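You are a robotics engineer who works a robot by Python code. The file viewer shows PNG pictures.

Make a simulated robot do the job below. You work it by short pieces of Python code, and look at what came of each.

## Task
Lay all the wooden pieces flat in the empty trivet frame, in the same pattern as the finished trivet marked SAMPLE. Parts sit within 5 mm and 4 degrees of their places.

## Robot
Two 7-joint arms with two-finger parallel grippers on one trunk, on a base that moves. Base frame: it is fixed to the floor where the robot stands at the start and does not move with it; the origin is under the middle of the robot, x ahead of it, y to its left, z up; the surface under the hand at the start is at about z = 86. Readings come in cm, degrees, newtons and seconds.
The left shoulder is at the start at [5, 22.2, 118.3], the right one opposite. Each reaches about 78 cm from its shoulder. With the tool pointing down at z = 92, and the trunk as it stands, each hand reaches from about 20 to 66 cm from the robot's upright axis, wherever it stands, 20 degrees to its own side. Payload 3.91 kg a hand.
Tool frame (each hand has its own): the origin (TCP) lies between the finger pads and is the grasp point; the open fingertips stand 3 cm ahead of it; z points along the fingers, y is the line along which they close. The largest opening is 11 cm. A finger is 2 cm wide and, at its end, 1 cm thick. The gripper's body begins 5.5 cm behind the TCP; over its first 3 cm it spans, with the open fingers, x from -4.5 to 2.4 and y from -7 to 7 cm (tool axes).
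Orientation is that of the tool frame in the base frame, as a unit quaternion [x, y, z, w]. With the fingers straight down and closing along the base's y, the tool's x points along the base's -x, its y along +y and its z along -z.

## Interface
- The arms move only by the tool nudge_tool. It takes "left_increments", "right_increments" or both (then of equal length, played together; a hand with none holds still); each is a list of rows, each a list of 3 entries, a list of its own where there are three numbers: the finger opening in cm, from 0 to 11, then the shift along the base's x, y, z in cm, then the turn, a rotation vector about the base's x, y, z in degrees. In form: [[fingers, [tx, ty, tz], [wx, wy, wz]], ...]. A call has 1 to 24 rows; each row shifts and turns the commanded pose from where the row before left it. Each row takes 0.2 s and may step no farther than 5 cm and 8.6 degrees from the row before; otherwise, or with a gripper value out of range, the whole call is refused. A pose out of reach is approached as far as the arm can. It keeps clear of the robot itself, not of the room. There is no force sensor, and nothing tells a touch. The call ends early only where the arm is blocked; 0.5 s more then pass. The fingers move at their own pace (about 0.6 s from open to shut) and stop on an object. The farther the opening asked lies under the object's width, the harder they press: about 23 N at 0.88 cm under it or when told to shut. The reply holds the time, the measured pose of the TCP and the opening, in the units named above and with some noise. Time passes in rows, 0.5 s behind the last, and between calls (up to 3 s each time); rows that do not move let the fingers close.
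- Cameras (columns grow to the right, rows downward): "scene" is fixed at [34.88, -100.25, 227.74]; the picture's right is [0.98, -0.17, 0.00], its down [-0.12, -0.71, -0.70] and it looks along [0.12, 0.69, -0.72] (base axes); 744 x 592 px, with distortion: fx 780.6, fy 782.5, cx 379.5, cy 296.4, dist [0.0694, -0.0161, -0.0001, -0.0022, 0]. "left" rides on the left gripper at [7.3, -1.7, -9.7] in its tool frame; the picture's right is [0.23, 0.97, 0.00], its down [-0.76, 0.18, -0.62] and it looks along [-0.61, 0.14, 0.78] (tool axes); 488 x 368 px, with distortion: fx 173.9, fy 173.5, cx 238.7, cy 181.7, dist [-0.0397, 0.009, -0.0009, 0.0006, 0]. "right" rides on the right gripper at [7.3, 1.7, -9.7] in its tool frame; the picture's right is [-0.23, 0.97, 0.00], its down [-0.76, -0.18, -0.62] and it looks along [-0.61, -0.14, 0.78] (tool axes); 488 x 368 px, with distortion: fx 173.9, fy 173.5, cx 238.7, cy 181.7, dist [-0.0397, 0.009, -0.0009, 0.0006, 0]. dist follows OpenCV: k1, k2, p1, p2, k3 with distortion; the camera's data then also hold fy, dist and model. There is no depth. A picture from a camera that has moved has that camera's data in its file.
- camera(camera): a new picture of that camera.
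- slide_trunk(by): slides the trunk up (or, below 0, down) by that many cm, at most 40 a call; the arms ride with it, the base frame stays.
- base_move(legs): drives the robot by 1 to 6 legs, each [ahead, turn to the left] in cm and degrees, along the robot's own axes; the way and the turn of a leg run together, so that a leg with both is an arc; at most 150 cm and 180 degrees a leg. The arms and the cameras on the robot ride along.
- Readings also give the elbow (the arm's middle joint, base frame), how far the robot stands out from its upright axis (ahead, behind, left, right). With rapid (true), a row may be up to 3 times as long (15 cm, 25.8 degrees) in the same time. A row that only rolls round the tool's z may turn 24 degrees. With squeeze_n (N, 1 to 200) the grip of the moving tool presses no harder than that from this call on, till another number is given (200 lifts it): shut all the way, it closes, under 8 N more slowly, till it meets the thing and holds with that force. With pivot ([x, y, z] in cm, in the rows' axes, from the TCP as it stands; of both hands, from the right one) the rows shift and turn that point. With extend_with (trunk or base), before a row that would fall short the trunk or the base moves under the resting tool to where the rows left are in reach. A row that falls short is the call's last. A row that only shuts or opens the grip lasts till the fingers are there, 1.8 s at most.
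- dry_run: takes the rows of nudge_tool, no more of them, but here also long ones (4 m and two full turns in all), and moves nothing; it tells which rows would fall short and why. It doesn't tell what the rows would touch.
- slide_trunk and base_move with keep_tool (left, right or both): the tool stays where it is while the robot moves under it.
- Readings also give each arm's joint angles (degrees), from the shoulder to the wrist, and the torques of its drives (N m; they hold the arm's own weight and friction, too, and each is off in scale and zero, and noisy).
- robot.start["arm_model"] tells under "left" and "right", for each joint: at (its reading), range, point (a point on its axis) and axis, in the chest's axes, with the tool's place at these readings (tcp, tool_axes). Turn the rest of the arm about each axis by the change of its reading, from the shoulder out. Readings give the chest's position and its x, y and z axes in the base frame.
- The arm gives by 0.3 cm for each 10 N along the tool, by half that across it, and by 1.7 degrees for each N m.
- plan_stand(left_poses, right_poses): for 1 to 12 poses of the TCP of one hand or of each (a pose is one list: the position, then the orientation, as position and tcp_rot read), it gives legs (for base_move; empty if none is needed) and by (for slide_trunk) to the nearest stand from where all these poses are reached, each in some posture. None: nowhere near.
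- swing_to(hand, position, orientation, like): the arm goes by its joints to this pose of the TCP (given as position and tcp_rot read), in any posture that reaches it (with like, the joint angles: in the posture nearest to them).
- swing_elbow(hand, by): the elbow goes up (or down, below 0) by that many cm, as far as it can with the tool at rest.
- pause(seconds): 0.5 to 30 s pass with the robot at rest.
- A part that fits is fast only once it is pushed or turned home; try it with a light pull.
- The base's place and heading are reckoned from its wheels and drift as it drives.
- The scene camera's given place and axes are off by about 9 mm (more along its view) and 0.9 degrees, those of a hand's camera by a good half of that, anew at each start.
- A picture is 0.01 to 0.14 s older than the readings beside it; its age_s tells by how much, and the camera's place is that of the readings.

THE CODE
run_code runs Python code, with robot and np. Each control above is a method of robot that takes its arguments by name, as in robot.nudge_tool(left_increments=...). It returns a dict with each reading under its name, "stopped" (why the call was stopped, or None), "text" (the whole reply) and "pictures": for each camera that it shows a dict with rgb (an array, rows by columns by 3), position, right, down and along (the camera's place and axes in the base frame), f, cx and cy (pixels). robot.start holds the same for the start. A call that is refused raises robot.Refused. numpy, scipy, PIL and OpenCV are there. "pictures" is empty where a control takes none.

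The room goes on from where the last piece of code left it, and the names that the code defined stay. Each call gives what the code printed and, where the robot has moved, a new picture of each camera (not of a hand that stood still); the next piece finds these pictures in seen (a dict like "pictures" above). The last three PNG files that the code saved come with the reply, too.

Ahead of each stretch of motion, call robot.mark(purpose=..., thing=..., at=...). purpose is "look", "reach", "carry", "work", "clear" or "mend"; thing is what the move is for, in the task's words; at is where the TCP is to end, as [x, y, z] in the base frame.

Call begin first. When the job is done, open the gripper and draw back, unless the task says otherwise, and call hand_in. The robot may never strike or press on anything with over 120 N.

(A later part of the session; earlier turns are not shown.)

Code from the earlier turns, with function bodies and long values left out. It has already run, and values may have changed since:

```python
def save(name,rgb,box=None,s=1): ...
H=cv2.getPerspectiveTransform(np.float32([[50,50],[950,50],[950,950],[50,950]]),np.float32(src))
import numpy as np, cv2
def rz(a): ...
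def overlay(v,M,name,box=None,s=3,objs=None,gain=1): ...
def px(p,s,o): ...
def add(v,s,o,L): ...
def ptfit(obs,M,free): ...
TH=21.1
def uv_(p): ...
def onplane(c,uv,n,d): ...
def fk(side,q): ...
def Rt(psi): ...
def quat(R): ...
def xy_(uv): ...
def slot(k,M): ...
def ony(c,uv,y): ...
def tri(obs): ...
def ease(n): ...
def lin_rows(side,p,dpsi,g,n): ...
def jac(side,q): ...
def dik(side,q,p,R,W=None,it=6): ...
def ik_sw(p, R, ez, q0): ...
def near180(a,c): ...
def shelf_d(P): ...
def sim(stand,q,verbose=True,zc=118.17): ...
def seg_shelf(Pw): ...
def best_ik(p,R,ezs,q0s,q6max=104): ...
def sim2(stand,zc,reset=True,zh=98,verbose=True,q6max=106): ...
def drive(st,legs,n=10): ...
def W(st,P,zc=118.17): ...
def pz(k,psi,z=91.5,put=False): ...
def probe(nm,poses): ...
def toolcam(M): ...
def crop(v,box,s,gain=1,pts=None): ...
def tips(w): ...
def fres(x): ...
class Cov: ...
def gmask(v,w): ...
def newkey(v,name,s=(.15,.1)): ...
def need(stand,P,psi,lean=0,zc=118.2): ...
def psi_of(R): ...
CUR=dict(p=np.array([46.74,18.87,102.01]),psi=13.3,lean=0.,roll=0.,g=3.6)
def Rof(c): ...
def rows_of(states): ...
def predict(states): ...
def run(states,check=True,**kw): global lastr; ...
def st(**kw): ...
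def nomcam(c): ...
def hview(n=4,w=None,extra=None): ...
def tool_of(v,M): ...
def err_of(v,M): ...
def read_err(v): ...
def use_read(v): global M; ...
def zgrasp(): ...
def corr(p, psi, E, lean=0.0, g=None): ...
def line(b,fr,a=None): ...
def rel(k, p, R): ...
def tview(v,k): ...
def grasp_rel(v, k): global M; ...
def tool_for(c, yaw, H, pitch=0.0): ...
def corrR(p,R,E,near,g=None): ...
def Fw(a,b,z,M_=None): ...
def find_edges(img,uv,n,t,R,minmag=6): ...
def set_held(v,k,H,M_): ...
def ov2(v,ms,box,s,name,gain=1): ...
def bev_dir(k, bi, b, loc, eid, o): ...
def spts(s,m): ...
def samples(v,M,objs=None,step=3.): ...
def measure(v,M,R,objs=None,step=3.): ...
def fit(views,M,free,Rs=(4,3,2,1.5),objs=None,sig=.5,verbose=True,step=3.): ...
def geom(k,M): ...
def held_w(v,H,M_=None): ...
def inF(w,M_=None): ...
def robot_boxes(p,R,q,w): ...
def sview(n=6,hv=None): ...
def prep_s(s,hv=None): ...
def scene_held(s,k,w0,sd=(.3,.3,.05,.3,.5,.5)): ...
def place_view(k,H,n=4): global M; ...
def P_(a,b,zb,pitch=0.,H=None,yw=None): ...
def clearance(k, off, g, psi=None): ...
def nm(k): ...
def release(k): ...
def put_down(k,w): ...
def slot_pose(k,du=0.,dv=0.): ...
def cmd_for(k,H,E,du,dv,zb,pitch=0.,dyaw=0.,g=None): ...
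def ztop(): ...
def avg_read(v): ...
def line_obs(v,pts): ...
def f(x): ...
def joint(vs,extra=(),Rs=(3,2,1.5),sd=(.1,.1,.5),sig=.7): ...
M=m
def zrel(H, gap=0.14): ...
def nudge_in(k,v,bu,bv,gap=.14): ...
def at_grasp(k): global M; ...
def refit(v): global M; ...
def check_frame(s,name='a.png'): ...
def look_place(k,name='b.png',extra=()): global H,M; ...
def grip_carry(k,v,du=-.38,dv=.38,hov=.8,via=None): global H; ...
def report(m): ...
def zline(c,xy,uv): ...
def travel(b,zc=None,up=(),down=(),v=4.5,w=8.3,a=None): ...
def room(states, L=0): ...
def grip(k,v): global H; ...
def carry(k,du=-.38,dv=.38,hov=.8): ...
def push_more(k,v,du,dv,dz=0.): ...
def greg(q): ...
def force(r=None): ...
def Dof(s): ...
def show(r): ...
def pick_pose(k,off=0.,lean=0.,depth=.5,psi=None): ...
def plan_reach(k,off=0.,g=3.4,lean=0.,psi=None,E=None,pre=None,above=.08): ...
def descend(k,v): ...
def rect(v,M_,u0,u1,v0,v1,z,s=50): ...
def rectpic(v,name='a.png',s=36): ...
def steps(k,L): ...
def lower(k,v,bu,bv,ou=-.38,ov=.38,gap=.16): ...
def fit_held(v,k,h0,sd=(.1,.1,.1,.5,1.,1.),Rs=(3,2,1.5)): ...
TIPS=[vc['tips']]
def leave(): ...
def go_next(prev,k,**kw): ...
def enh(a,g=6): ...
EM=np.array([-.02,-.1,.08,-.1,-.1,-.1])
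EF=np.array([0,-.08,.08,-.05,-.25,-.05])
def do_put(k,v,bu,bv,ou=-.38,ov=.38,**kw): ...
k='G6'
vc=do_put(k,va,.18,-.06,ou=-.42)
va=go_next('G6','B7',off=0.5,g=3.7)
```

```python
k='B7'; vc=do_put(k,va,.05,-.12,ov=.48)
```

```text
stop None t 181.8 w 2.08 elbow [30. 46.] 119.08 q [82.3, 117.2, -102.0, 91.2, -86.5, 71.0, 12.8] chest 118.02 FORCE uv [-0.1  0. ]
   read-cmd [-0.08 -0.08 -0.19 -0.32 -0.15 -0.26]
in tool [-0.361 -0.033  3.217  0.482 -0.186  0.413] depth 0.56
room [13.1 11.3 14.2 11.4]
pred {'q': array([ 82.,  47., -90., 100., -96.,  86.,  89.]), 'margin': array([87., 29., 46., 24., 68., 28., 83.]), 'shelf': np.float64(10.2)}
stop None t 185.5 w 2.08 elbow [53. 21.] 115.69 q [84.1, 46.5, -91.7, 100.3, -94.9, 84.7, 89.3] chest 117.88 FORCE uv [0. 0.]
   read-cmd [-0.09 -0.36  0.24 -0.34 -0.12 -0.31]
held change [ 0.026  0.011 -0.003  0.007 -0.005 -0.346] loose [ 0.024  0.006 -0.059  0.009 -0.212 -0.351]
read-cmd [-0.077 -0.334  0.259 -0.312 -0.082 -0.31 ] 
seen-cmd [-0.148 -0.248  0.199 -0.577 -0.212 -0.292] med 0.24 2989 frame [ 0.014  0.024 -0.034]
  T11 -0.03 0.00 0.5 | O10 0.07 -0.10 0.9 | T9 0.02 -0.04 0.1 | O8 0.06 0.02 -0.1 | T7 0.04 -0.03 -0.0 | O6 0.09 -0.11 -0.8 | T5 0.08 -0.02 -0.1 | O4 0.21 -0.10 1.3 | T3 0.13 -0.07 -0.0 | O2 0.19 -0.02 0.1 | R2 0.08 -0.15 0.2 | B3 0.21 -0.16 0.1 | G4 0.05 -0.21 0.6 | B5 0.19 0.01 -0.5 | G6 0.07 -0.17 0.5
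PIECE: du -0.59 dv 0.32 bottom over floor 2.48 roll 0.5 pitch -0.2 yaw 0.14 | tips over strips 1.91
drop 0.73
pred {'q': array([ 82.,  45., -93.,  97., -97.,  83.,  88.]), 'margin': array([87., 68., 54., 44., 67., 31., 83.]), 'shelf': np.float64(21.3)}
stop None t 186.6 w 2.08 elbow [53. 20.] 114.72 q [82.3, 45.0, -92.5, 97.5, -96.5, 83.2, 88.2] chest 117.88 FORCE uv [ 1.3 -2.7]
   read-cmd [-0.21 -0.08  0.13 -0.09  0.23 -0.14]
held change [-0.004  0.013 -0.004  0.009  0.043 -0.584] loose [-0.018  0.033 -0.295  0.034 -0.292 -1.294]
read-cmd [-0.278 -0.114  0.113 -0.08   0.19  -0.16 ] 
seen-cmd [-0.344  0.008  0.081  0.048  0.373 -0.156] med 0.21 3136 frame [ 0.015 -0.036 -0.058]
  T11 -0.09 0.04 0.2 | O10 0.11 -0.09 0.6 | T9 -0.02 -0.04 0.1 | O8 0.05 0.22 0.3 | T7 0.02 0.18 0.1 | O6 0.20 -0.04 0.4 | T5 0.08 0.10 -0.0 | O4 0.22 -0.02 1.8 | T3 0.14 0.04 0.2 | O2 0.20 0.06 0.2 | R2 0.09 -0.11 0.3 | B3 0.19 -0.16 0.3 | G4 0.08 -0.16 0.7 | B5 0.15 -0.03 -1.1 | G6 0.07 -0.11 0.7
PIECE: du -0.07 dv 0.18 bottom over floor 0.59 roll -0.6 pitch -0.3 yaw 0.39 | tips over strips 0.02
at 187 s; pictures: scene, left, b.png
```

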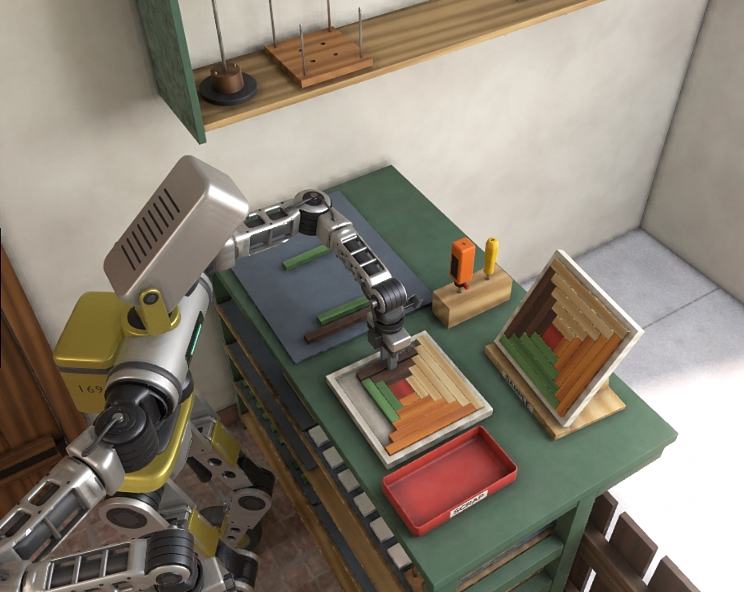

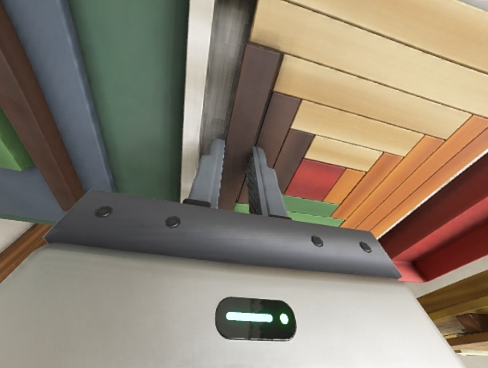

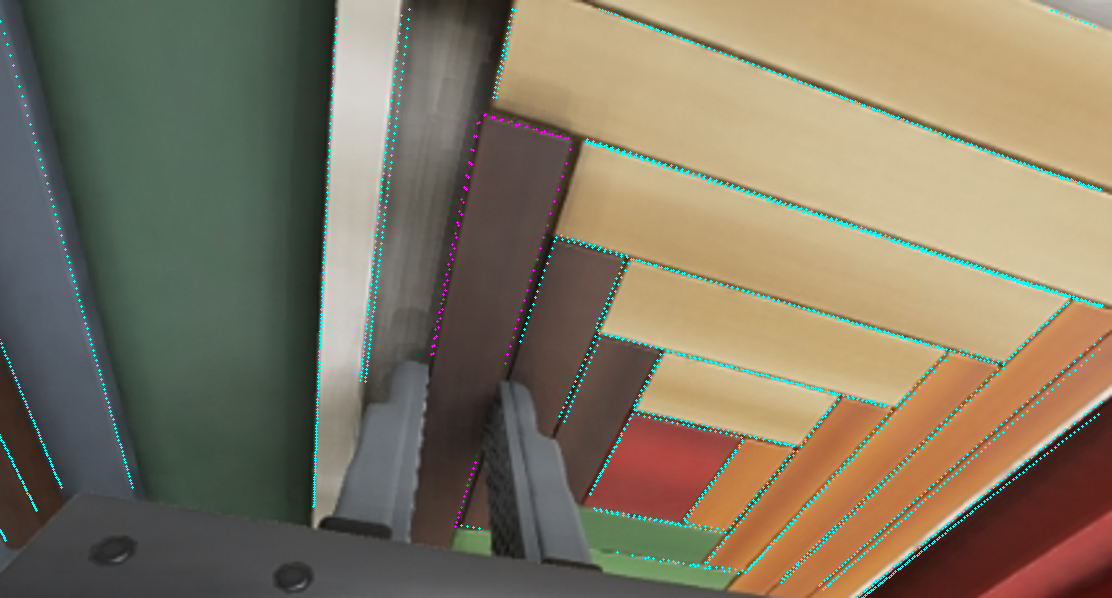

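```python
rectpic(vc,'a.png')
save('b.png',vc['rgb'],(170,0,400,230),5)
save('c.png',vc['scene']['rgb'],(320,325,500,475),6)
```

```text
at 187 s; pictures: a.png, b.png, c.png
```

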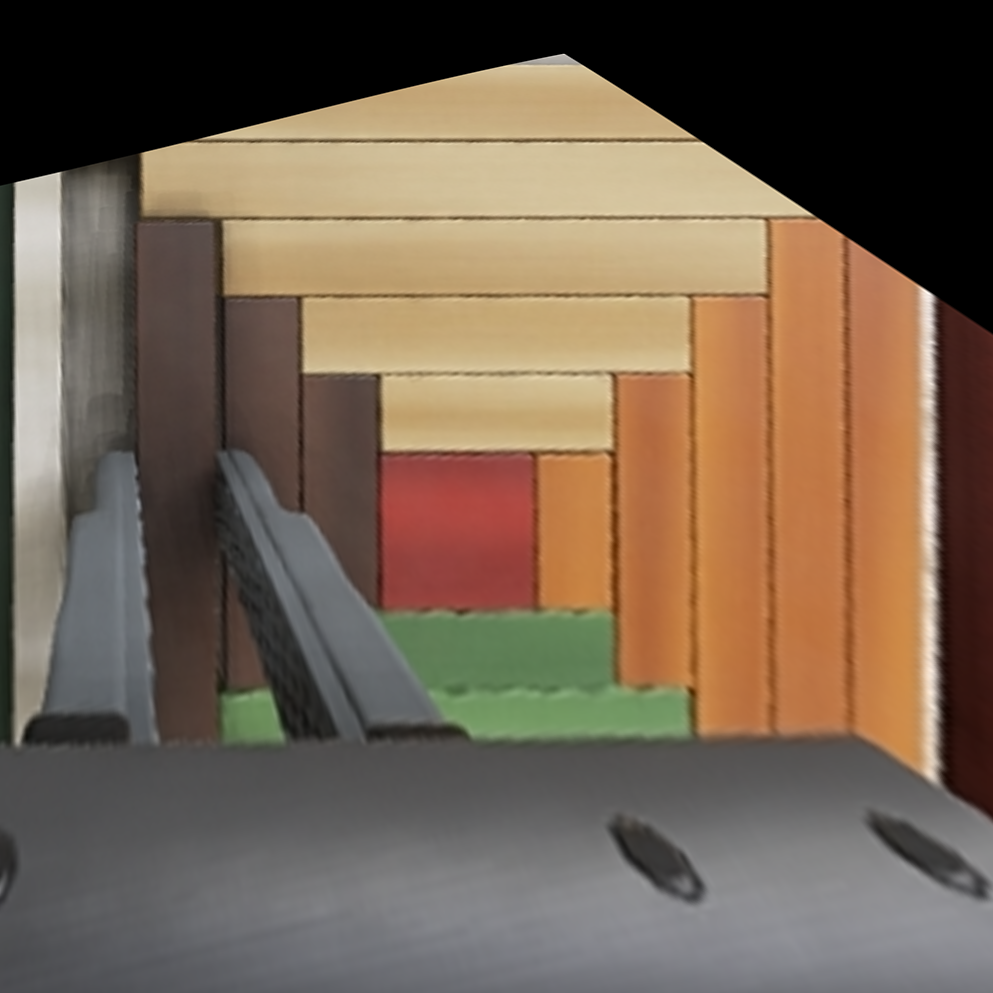

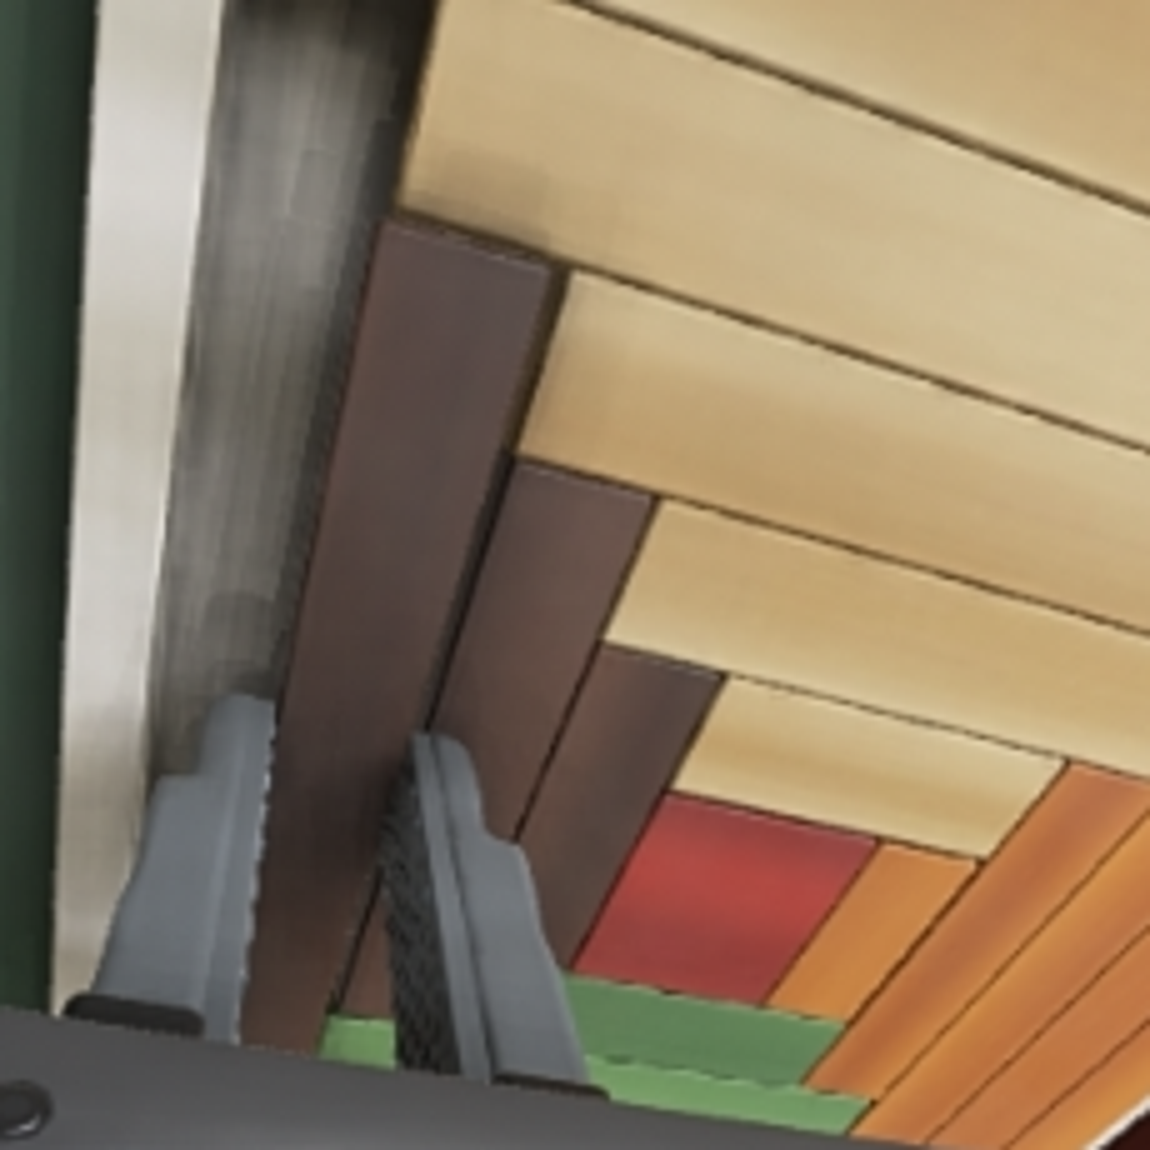

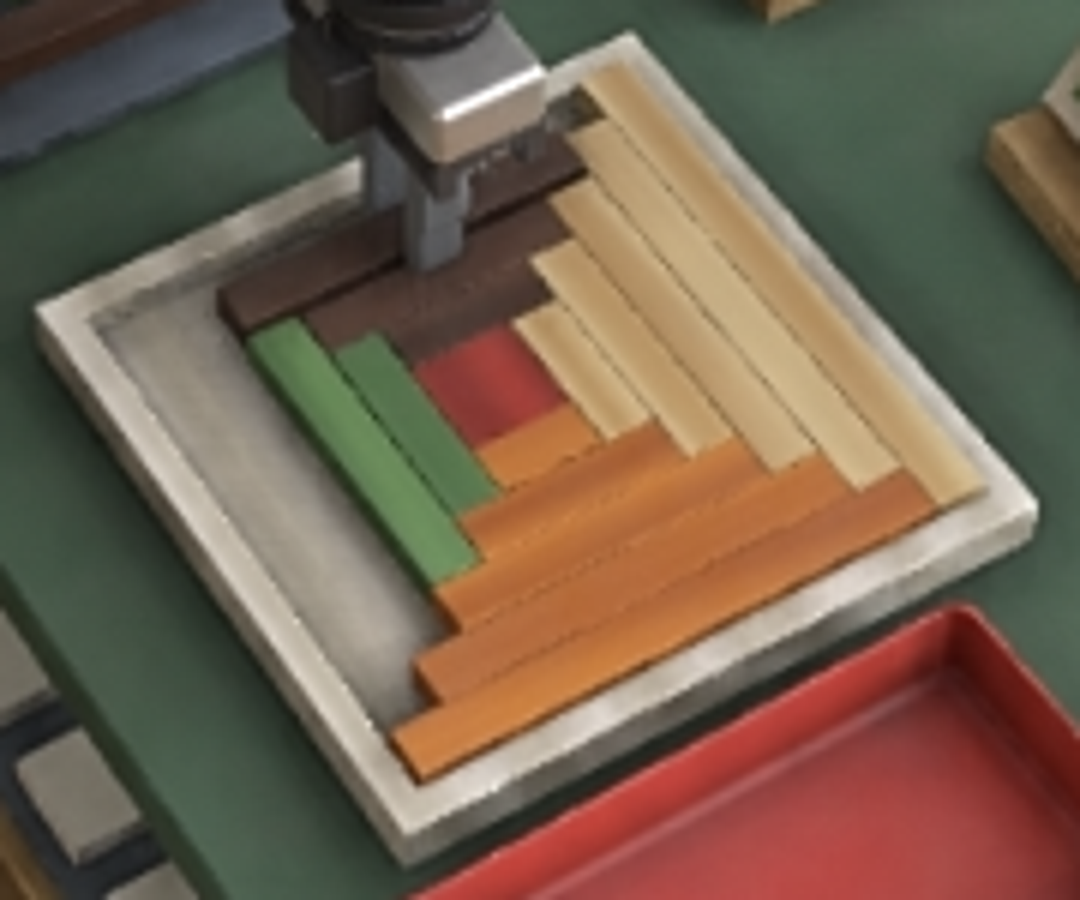

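```python
w=held_w(vc,H); put_down(k,w); TIPS[0]=vc['tips']
print('G8',uv_(M['G8'][:2]),M['G8'][2]-TH)
va=go_next('B7','G8',off=1.0,g=3.7)
```

```text
G8 [59.326 35.337] 2.356752948376034
G8 finger clearance [(18.19, 'G10'), (22.0, 'B9')]
16 {'q': array([ 82., 108., -99.,  97., -90.,  72.,  27.]), 'margin': array([85., 38., 48., 30., 67., 30., 84.]), 'shelf': np.float64(10.7)} [11.8 11.7 14.6 20.4]
stop None t 187.2 w 2.94 elbow [53. 20.] 114.61 q [82.3, 44.8, -92.5, 97.3, -96.6, 83.1, 88.1] chest 117.87 FORCE uv [ 0.5 -0.5]
   read-cmd [-0.12 -0.18  0.13 -0.16 -0.02 -0.25]
stop None t 190.7 w 3.67 elbow [34. 45.] 119.16 q [80.7, 108.4, -99.5, 98.1, -89.4, 71.4, 26.4] chest 118.27 FORCE uv [ 0.2 -0.2]
   read-cmd [-0.37 -0.18  0.22 -0.24 -0.01 -0.49]
read-cmd [-0.456 -0.23   0.242 -0.22  -0.07  -0.474] seen-cmd [-0.491 -0.197  0.136 -0.27  -0.088 -0.479] 
| to grasp (tool axes) [0.471 0.095 0.135] [ 0.151  0.078 -0.379]
scene: frame moved [-0.01   0.008  0.046]
  T11 0.02 0.01 0.5 | O10 0.13 -0.01 0.4 | T9 -0.01 -0.05 0.1 | O8 0.09 0.09 0.1 | T7 0.01 0.07 -0.0 | O6 0.27 -0.03 0.4 | T5 0.05 -0.01 0.0 | O4 0.26 0.03 1.6 | T3 0.08 -0.05 0.1 | O2 0.26 -0.01 0.2 | R2 0.21 -0.07 0.3 | B3 0.20 -0.17 0.2 | G4 0.08 -0.15 0.7 | B5 0.20 -0.07 -0.9 | G6 0.06 -0.08 0.5 | B7 0.00 0.30 -1.1
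at 191 s; pictures: scene, left, a.png
```

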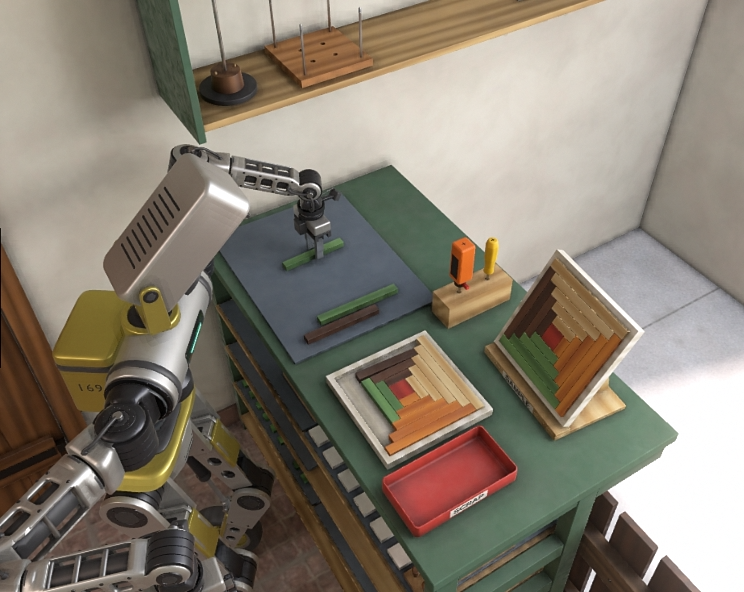

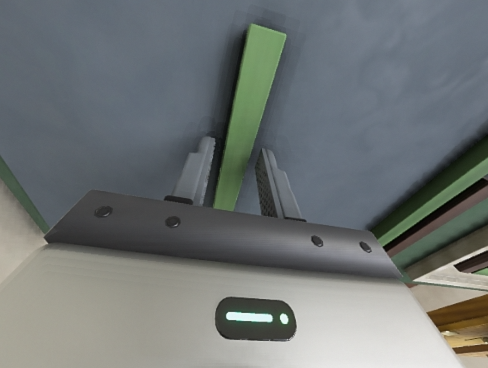

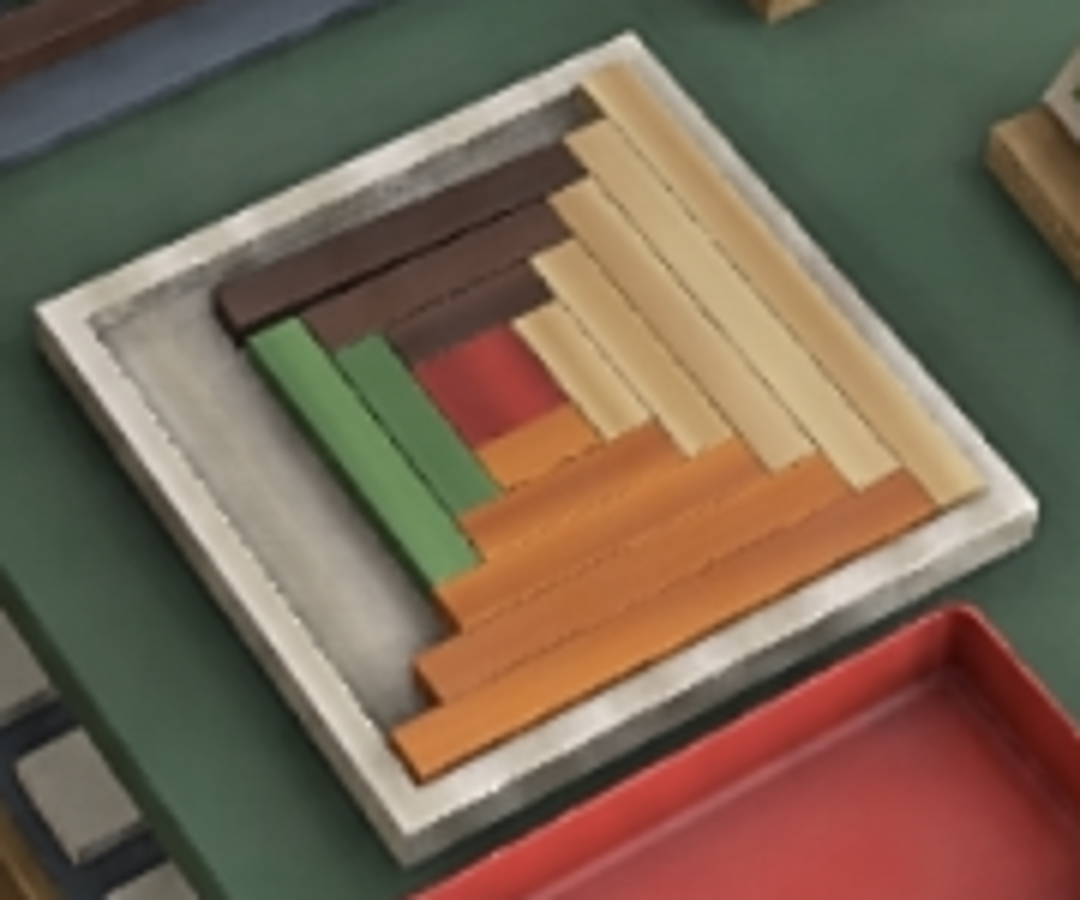

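```python
k='G8'; vc=do_put(k,va,.2,-.03,ou=-.45,ov=.42)
```

```text
stop None t 191.3 w 2.08 elbow [35. 45.] 119.31 q [80.6, 108.2, -99.7, 97.8, -89.4, 71.2, 26.4] chest 118.28 FORCE uv [-0.4  0.1]
   read-cmd [-0.32 -0.19  0.08 -0.24 -0.01 -0.49]
in tool [-0.653  0.021  3.204  0.3    0.031 -0.376] depth 0.57
room [16.4 14.  21.5 20.4]
pred {'q': array([ 83.,  29., -92., 101., -97.,  86.,  16.]), 'margin': array([ 86.,  38.,  48.,  20.,  67.,  28., 138.]), 'shelf': np.float64(10.1)}
stop None t 194.9 w 2.08 elbow [53. 12.] 115.01 q [83.6, 29.3, -92.1, 101.0, -96.2, 85.8, 16.4] chest 117.92 FORCE uv [ 0.2 -0.2]
   read-cmd [-0.06 -0.13  0.03 -0.3   0.03 -0.27]
held change [ 0.     0.004 -0.001  0.003 -0.022 -0.291] loose [ 0.     0.006 -0.007  0.011 -0.537 -0.223]
read-cmd [-0.13  -0.155  0.154 -0.245  0.035 -0.263] 
seen-cmd [-0.229 -0.146  0.091 -0.451  0.176 -0.127] med 0.23 3294 frame [-0.03   0.012  0.105]
  T11 -0.00 0.03 0.1 | O10 0.14 -0.02 0.3 | T9 0.02 0.01 -0.2 | O8 0.07 0.07 0.2 | T7 0.07 -0.02 -0.2 | O6 0.14 -0.08 0.0 | T5 0.11 -0.02 0.1 | O4 0.26 -0.06 0.9 | T3 0.11 -0.07 0.1 | O2 0.25 -0.06 0.2 | R2 0.24 -0.13 0.2 | B3 0.23 -0.13 0.2 | G4 0.08 -0.17 0.1 | B5 0.23 -0.02 -0.3 | G6 0.05 -0.16 0.4 | B7 0.17 0.19 -0.8
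PIECE: du -0.69 dv 0.42 bottom over floor 2.36 roll 0.5 pitch 0.2 yaw 0.11 | tips over strips 1.79
drop 0.73
pred {'q': array([ 82.,  28., -93.,  98., -98.,  84.,  15.]), 'margin': array([ 87.,  51.,  54.,  44.,  66.,  30., 156.]), 'shelf': np.float64(26.0)}
stop None t 196.0 w 2.08 elbow [53. 12.] 113.88 q [82.0, 28.2, -93.0, 97.6, -97.4, 84.5, 14.6] chest 118.05 FORCE uv [ 6.5 -1.5]
   read-cmd [-0.17 -0.16  0.15 -0.05  0.64  0.22]
held change [-0.01   0.009 -0.001  0.001 -0.029 -0.431] loose [-0.011  0.01  -0.022  0.006 -0.615 -0.366]
read-cmd [-0.223 -0.155  0.083 -0.068  0.585  0.191] 
seen-cmd [-0.334 -0.147  0.109 -0.262  0.66   0.307] med 0.22 3036 frame [-0.008 -0.001  0.013]
  T11 0.02 0.06 0.1 | O10 0.16 -0.02 0.3 | T9 0.03 0.02 -0.3 | O8 0.07 0.05 0.1 | T7 0.08 -0.02 -0.3 | O6 0.19 -0.07 -0.1 | T5 0.13 -0.04 0.1 | O4 0.29 -0.06 0.7 | T3 0.14 -0.07 0.1 | O2 0.28 -0.05 0.1 | R2 0.27 -0.12 0.2 | B3 0.26 -0.11 0.2 | G4 0.10 -0.17 -0.1 | B5 0.26 -0.01 -0.5 | G6 0.11 -0.17 0.2 | B7 0.23 0.08 -1.1
PIECE: du 0.10 dv -0.03 bottom over floor 0.71 roll 0.5 pitch -0.2 yaw 0.59 | tips over strips 0.13
at 196 s; pictures: scene, left, b.png
```

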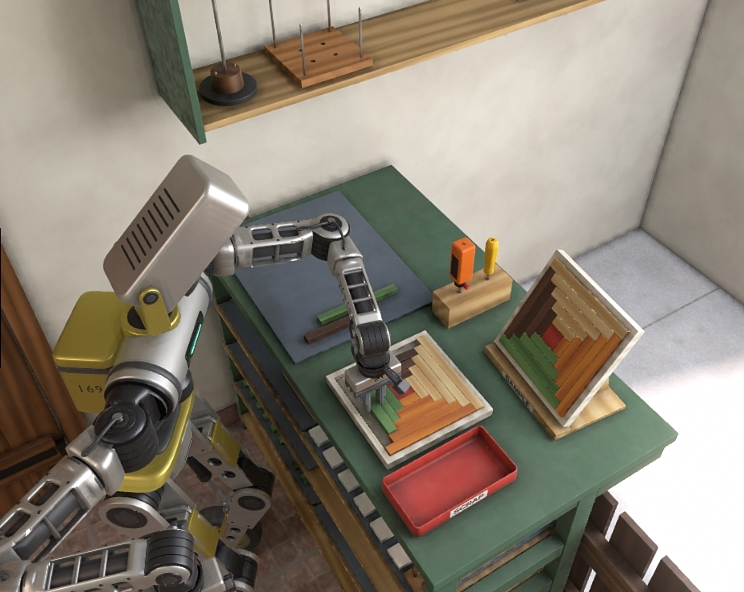

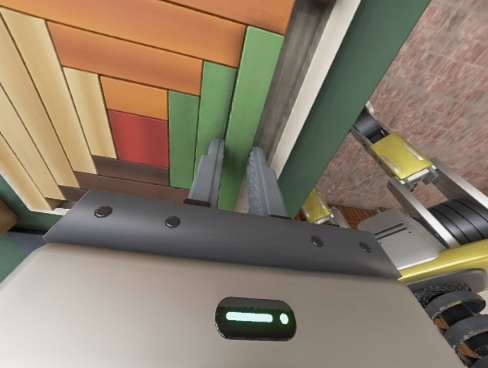

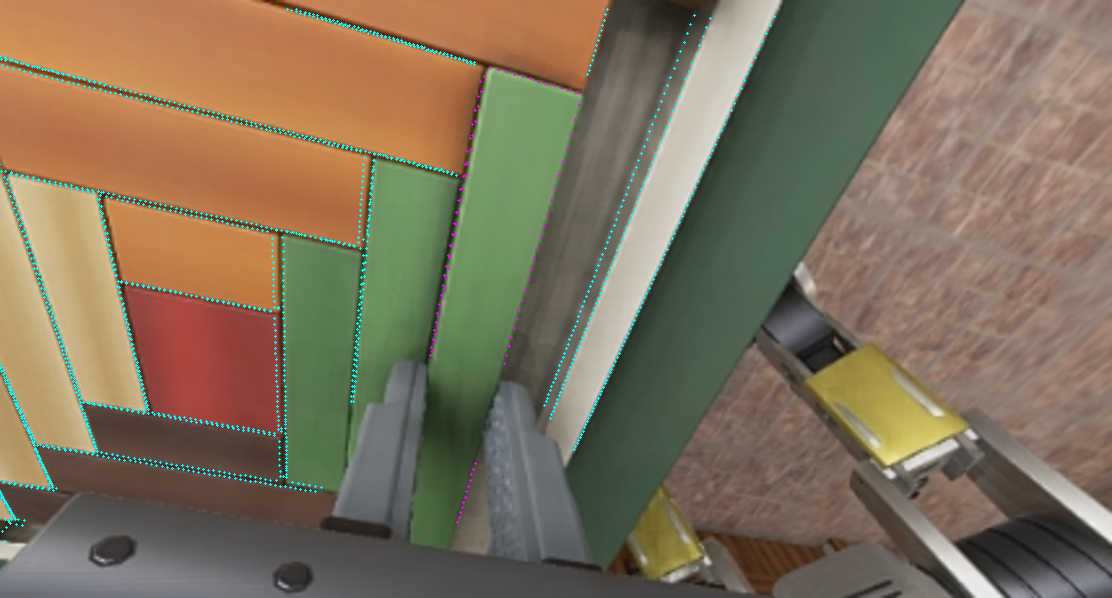

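```python
put_down(k,held_w(vc,H)); TIPS[0]=vc['tips']
def leave():
    g=CUR['g']+1.75; dz=TIPS[0]-.15 if TIPS[0]>.25 else 0
    f=force(); f=np.sign(f)*np.maximum(np.abs(f)-2,0); back=-rz(M['F'][2])@np.r_[f*.04,0]
    if np.linalg.norm(back)<.06: back*=0
    a=st(g=g,p=CUR['p']-[0,0,dz]+back)
    return ([dict(a,g=CUR['g'])] if dz or back.any() else [])+[a,dict(a,p=a['p']+[0,0,.7]),dict(a,p=a['p']+[0,0,2.0])]
print([ (s['p']-CUR['p']).round(2).tolist()+[round(s['g'],2)] for s in leave()])
for o in ('B9','G10'): print(o,uv_(M[o][:2]),M[o][2]-TH)
sts=plan_reach('B9',off=1.3,g=2.8,pre=leave(),above=1.1); print(len(sts),predict(sts),room(sts),[ (np.round(uv_(s['p'][:2]),1).tolist(),round(s['p'][2],1),round(s['psi']-TH)) for s in sts])
print(EM,EF,M['Fd'],M['dim'])
```

```text
[[-0.17, -0.06, 0.0, np.float64(1.19)], [-0.17, -0.06, 0.0, np.float64(2.94)], [-0.17, -0.06, 0.7, np.float64(2.94)], [-0.17, -0.06, 2.0, np.float64(2.94)]]
B9 [53.627  9.35 ] -0.2534111884003529
G10 [60.259 13.117] -0.637492298924812
B9 finger clearance [(0.26, 'G10')]
17 {'q': array([ 79.,  79., -92., 120., -99.,  80.,  76.]), 'margin': array([86., 51., 54., 23., 65., 28., 96.]), 'shelf': np.float64(12.6)} [15.4 14.1 20.5 46.5] [([47.3, -16.4], np.float64(92.0), 89), ([47.3, -16.4], np.float64(92.0), 89), ([47.3, -16.4], np.float64(92.7), 89), ([47.3, -16.4], np.float64(94.0), 89), ([47.7, -15.1], np.float64(94.3), 94), ([48.4, -12.7], np.float64(94.5), 102), ([49.1, -10.4], np.float64(94.5), 110), ([49.8, -8.1], np.float64(94.5), 119), ([50.5, -5.7], np.float64(94.5), 127), ([51.2, -3.4], np.float64(94.5), 135), ([51.9, -1.0], np.float64(94.5), 143), ([52.6, 1.3], np.float64(94.5), 151), ([53.3, 3.7], np.float64(94.5), 160), ([54.0, 6.0], np.float64(94.4), 168), ([54.7, 8.4], np.float64(93.9), 176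), ([55.0, 9.4], np.float64(93.0), 180), ([55.0, 9.4], np.float64(91.9), 180)]
[-0.02 -0.1   0.08 -0.1  -0.1  -0.1 ] [ 0.   -0.08  0.08 -0.05 -0.25 -0.05] [24.257 27.091 86.238 87.379 88.381] [2.2   0.063 1.552]
at 196 s; pictures: none, as the robot has not moved
```

```python
va=go_next('G8','B9',off=1.3,g=2.8,above=1.1)
overlay(va,M,'b.png',(100,0,400,230),3.6)
for o in ('B9','G10'): print(o,uv_(M[o][:2]),M[o][2]-TH)
print(clearance('B9',1.3,2.8))
```

```text
B9 finger clearance [(0.26, 'G10')]
17 {'q': array([ 79.,  79., -92., 120., -99.,  80.,  76.]), 'margin': array([86., 51., 54., 23., 65., 28., 96.]), 'shelf': np.float64(12.6)} [15.4 14.1 20.5 46.5]
stop None t 197.1 w 2.94 elbow [53. 12.] 114.2 q [82.1, 28.5, -93.1, 98.3, -98.0, 84.4, 14.7] chest 117.99 FORCE uv [ 0.2 -0.3]
   read-cmd [-0.05  0.08  0.16 -0.09 -0.03 -0.19]
stop None t 200.6 w 2.81 elbow [46. 37.] 116.41 q [76.9, 79.8, -90.6, 120.0, -99.0, 79.4, 75.8] chest 118.27 FORCE uv [-0.1  0.2]
   read-cmd [-0.    0.14  0.06 -0.17 -0.35 -0.21]
read-cmd [-0.001  0.183  0.097 -0.15  -0.352 -0.205] seen-cmd [-0.101  0.125  0.144 -0.178 -0.289 -0.132] 
| to grasp (tool axes) [-0.006  0.236  1.165] [ 0.141 -0.149 -0.032]
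scene: frame moved [ 0.021 -0.001 -0.042]
  T11 0.04 0.06 0.5 | O10 0.22 -0.02 0.3 | T9 -0.00 -0.02 0.1 | O8 0.11 0.07 0.1 | T7 0.01 -0.03 -0.1 | O6 0.25 -0.05 0.1 | T5 0.05 -0.07 0.1 | O4 0.28 0.00 0.6 | T3 0.08 -0.09 0.1 | O2 0.31 -0.03 0.2 | R2 0.25 -0.07 0.2 | B3 0.22 -0.17 0.1 | G4 0.08 -0.16 0.1 | B5 0.21 -0.06 -0.6 | G6 -0.02 -0.11 0.3 | B7 0.19 0.28 -1.8 | G8 0.01 0.02 0.3
B9 [53.628  9.35 ] -0.25873087021133045
G10 [60.258 13.117] -0.6372276942524948
[(0.26, 'G10')]
at 201 s; pictures: scene, left, a.png, b.png
```

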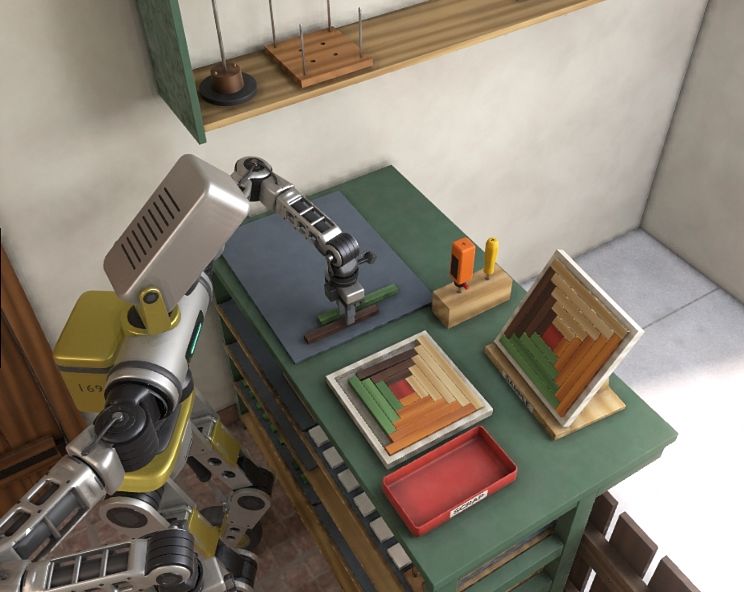

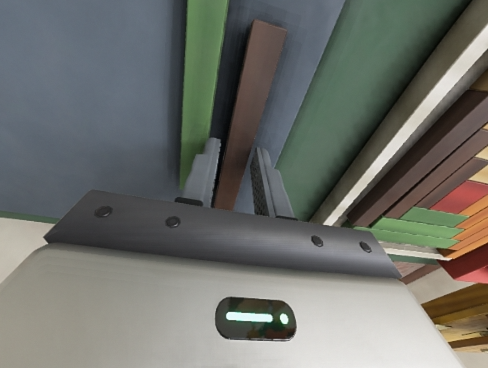

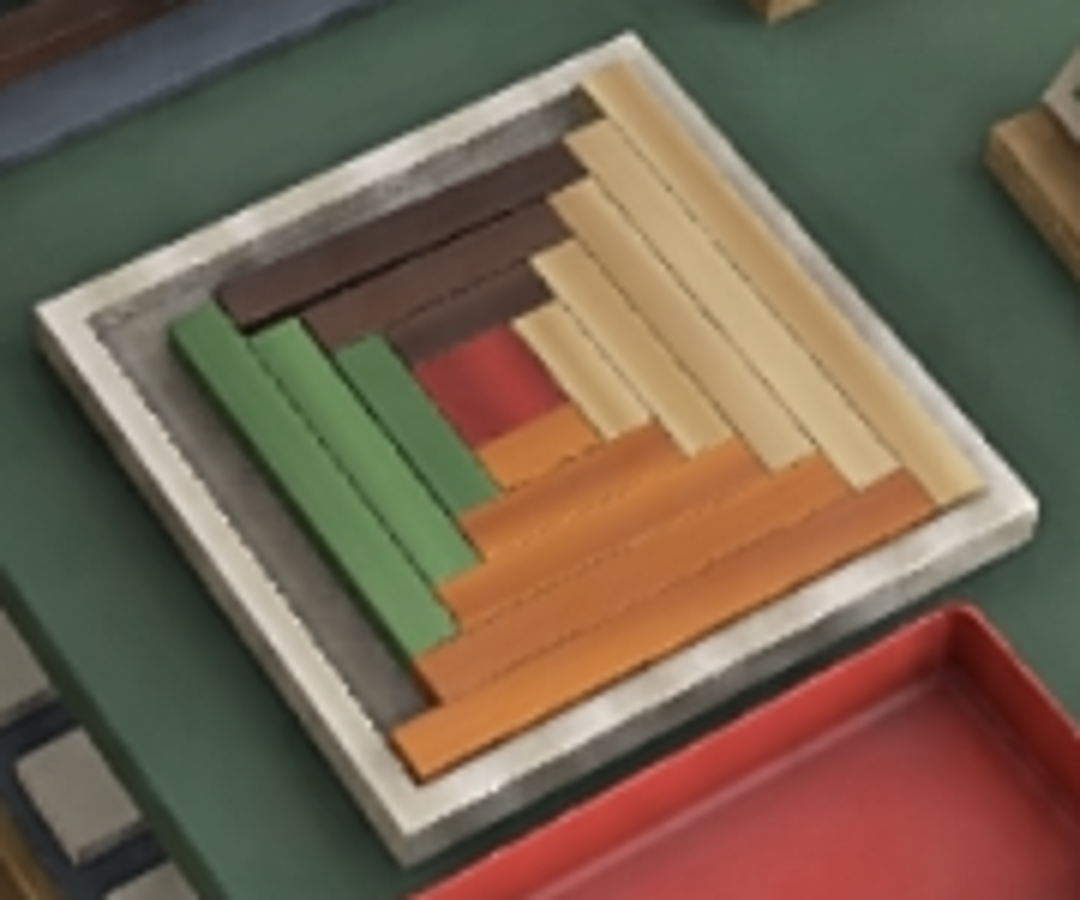

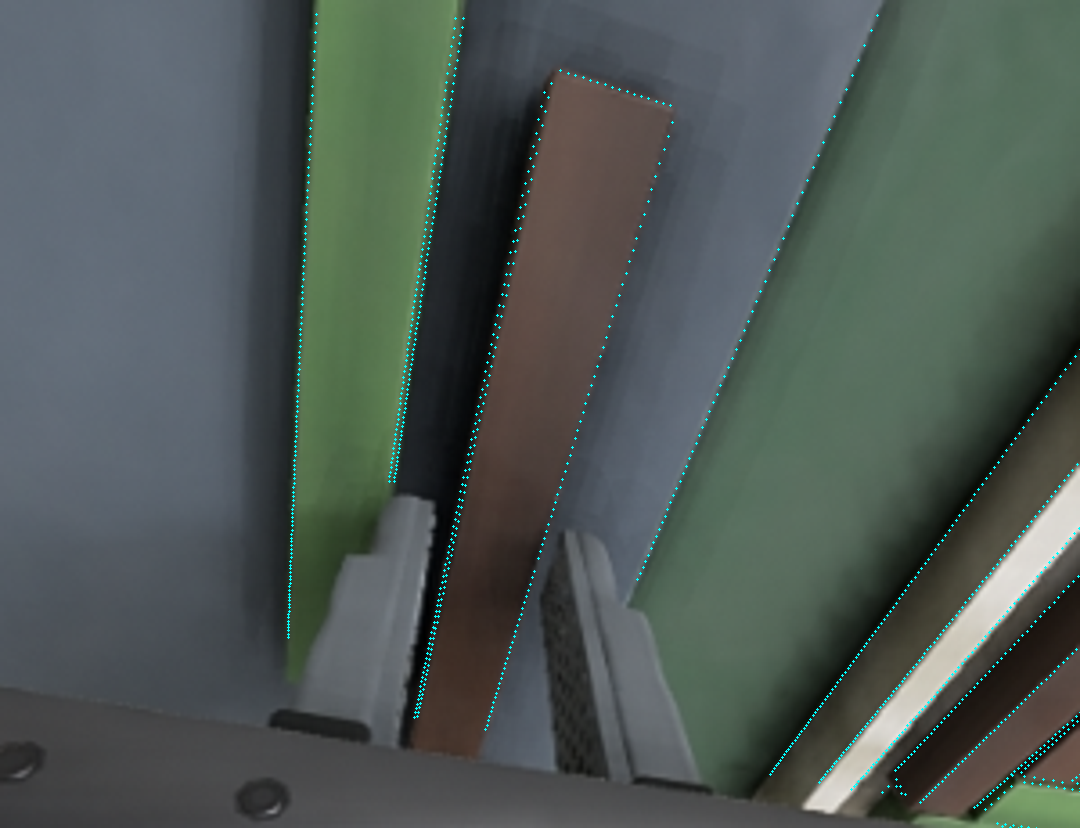

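```python
save('a.png',va['rgb'],(320,50,488,280),5)
overlay(va,M,'b.png',(320,50,488,280),5)
s=sview(8,va); save('c.png',s['rgb'],(340,340,430,400),12)
```

```text
at 201 s; pictures: a.png, b.png, c.png
```

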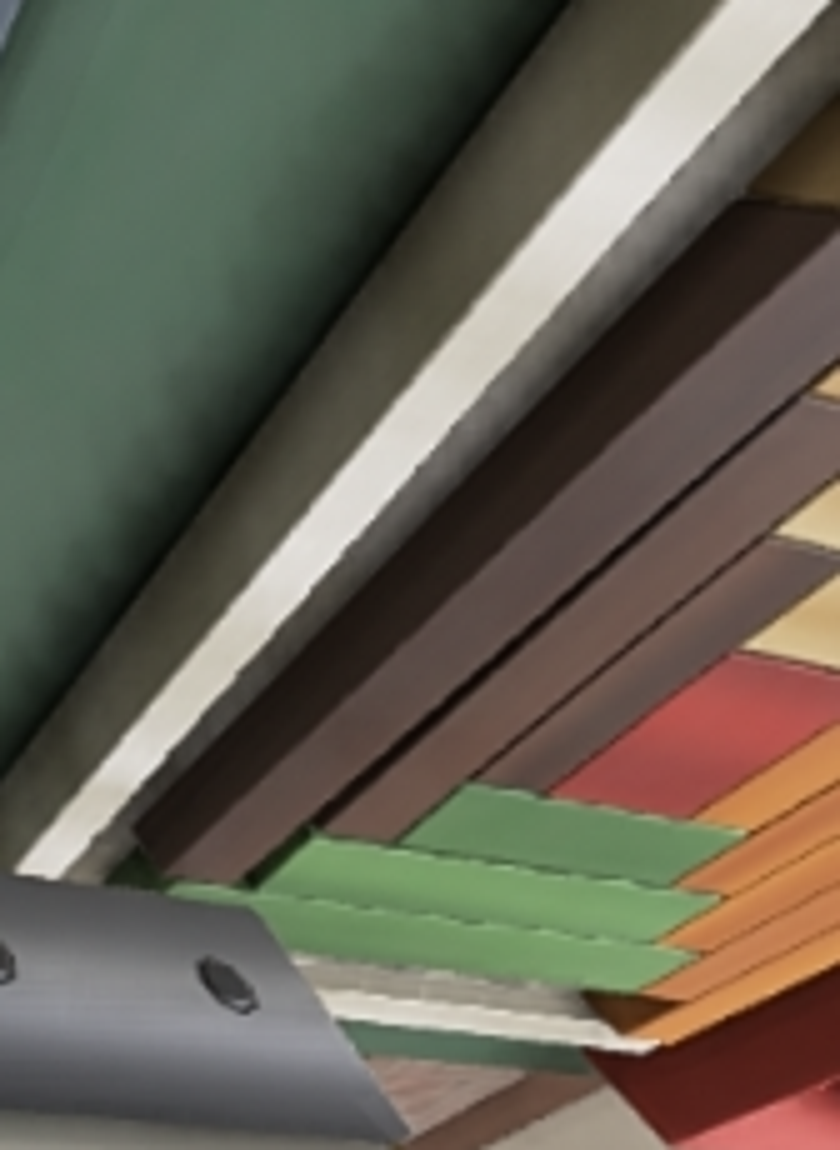

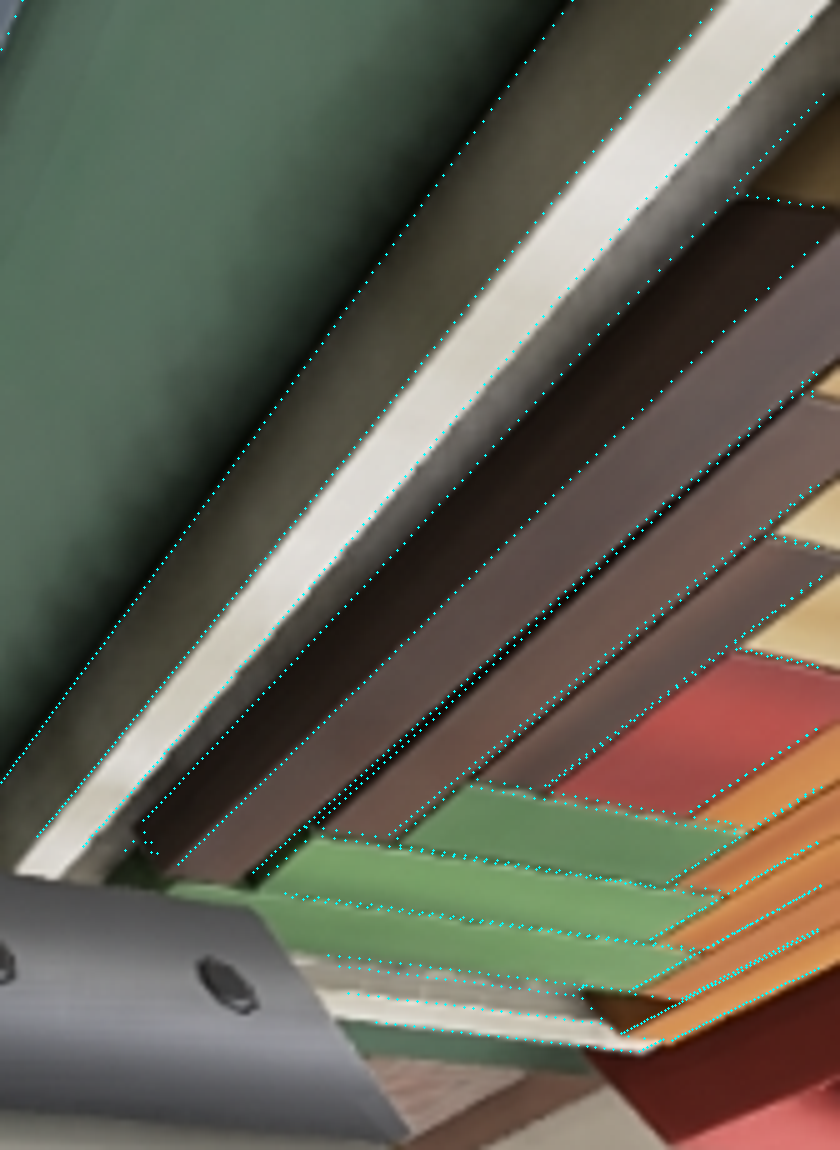

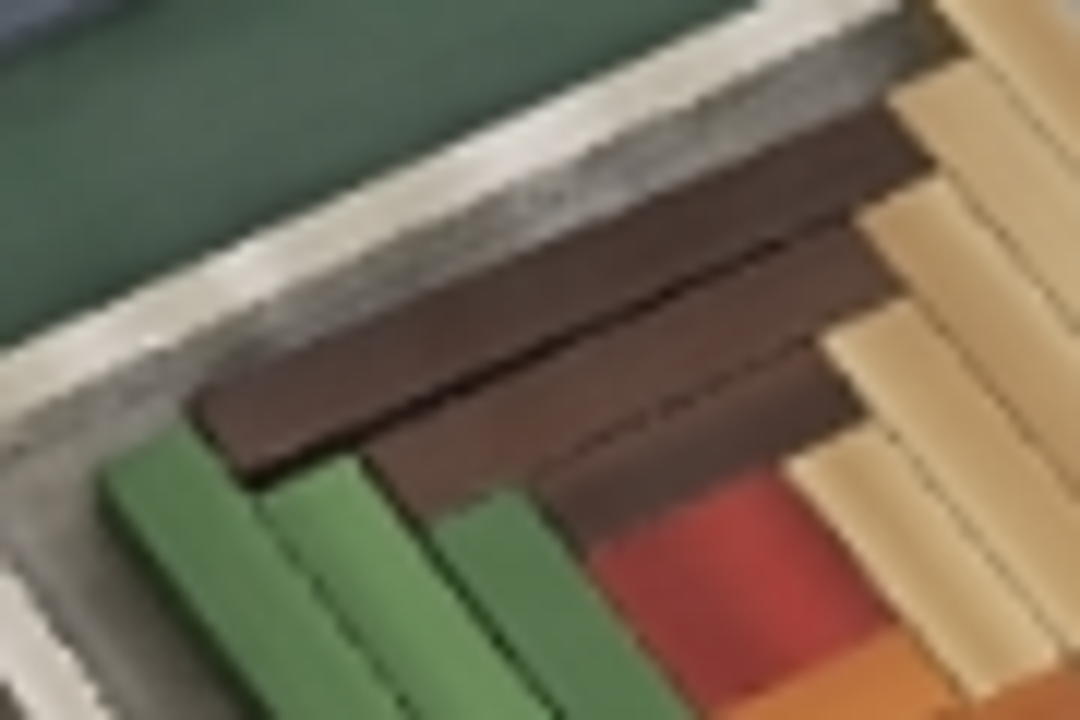

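```python
k='B9'; va=descend(k,va); print(force()); overlay(va,M,'b.png',(100,0,400,230),3.6)
```

```text
stop None t 201.4 w 2.81 elbow [47. 36.] 116.06 q [75.7, 78.5, -91.2, 119.0, -99.8, 78.4, 76.2] chest 118.27 FORCE uv [ 0.4 -0. ]
   read-cmd [-0.01  0.12  0.11 -0.04  0.2  -0.36]
read-cmd [-0.088  0.09   0.199 -0.038  0.053 -0.314] seen-cmd [-0.075  0.048  0.209 -0.059  0.044 -0.222] 
| to grasp (tool axes) [ 0.004 -0.081  0.066] [-0.231  0.268 -0.09 ]
[ 0.4 -0. ]
at 201 s; pictures: scene, left, b.png
```

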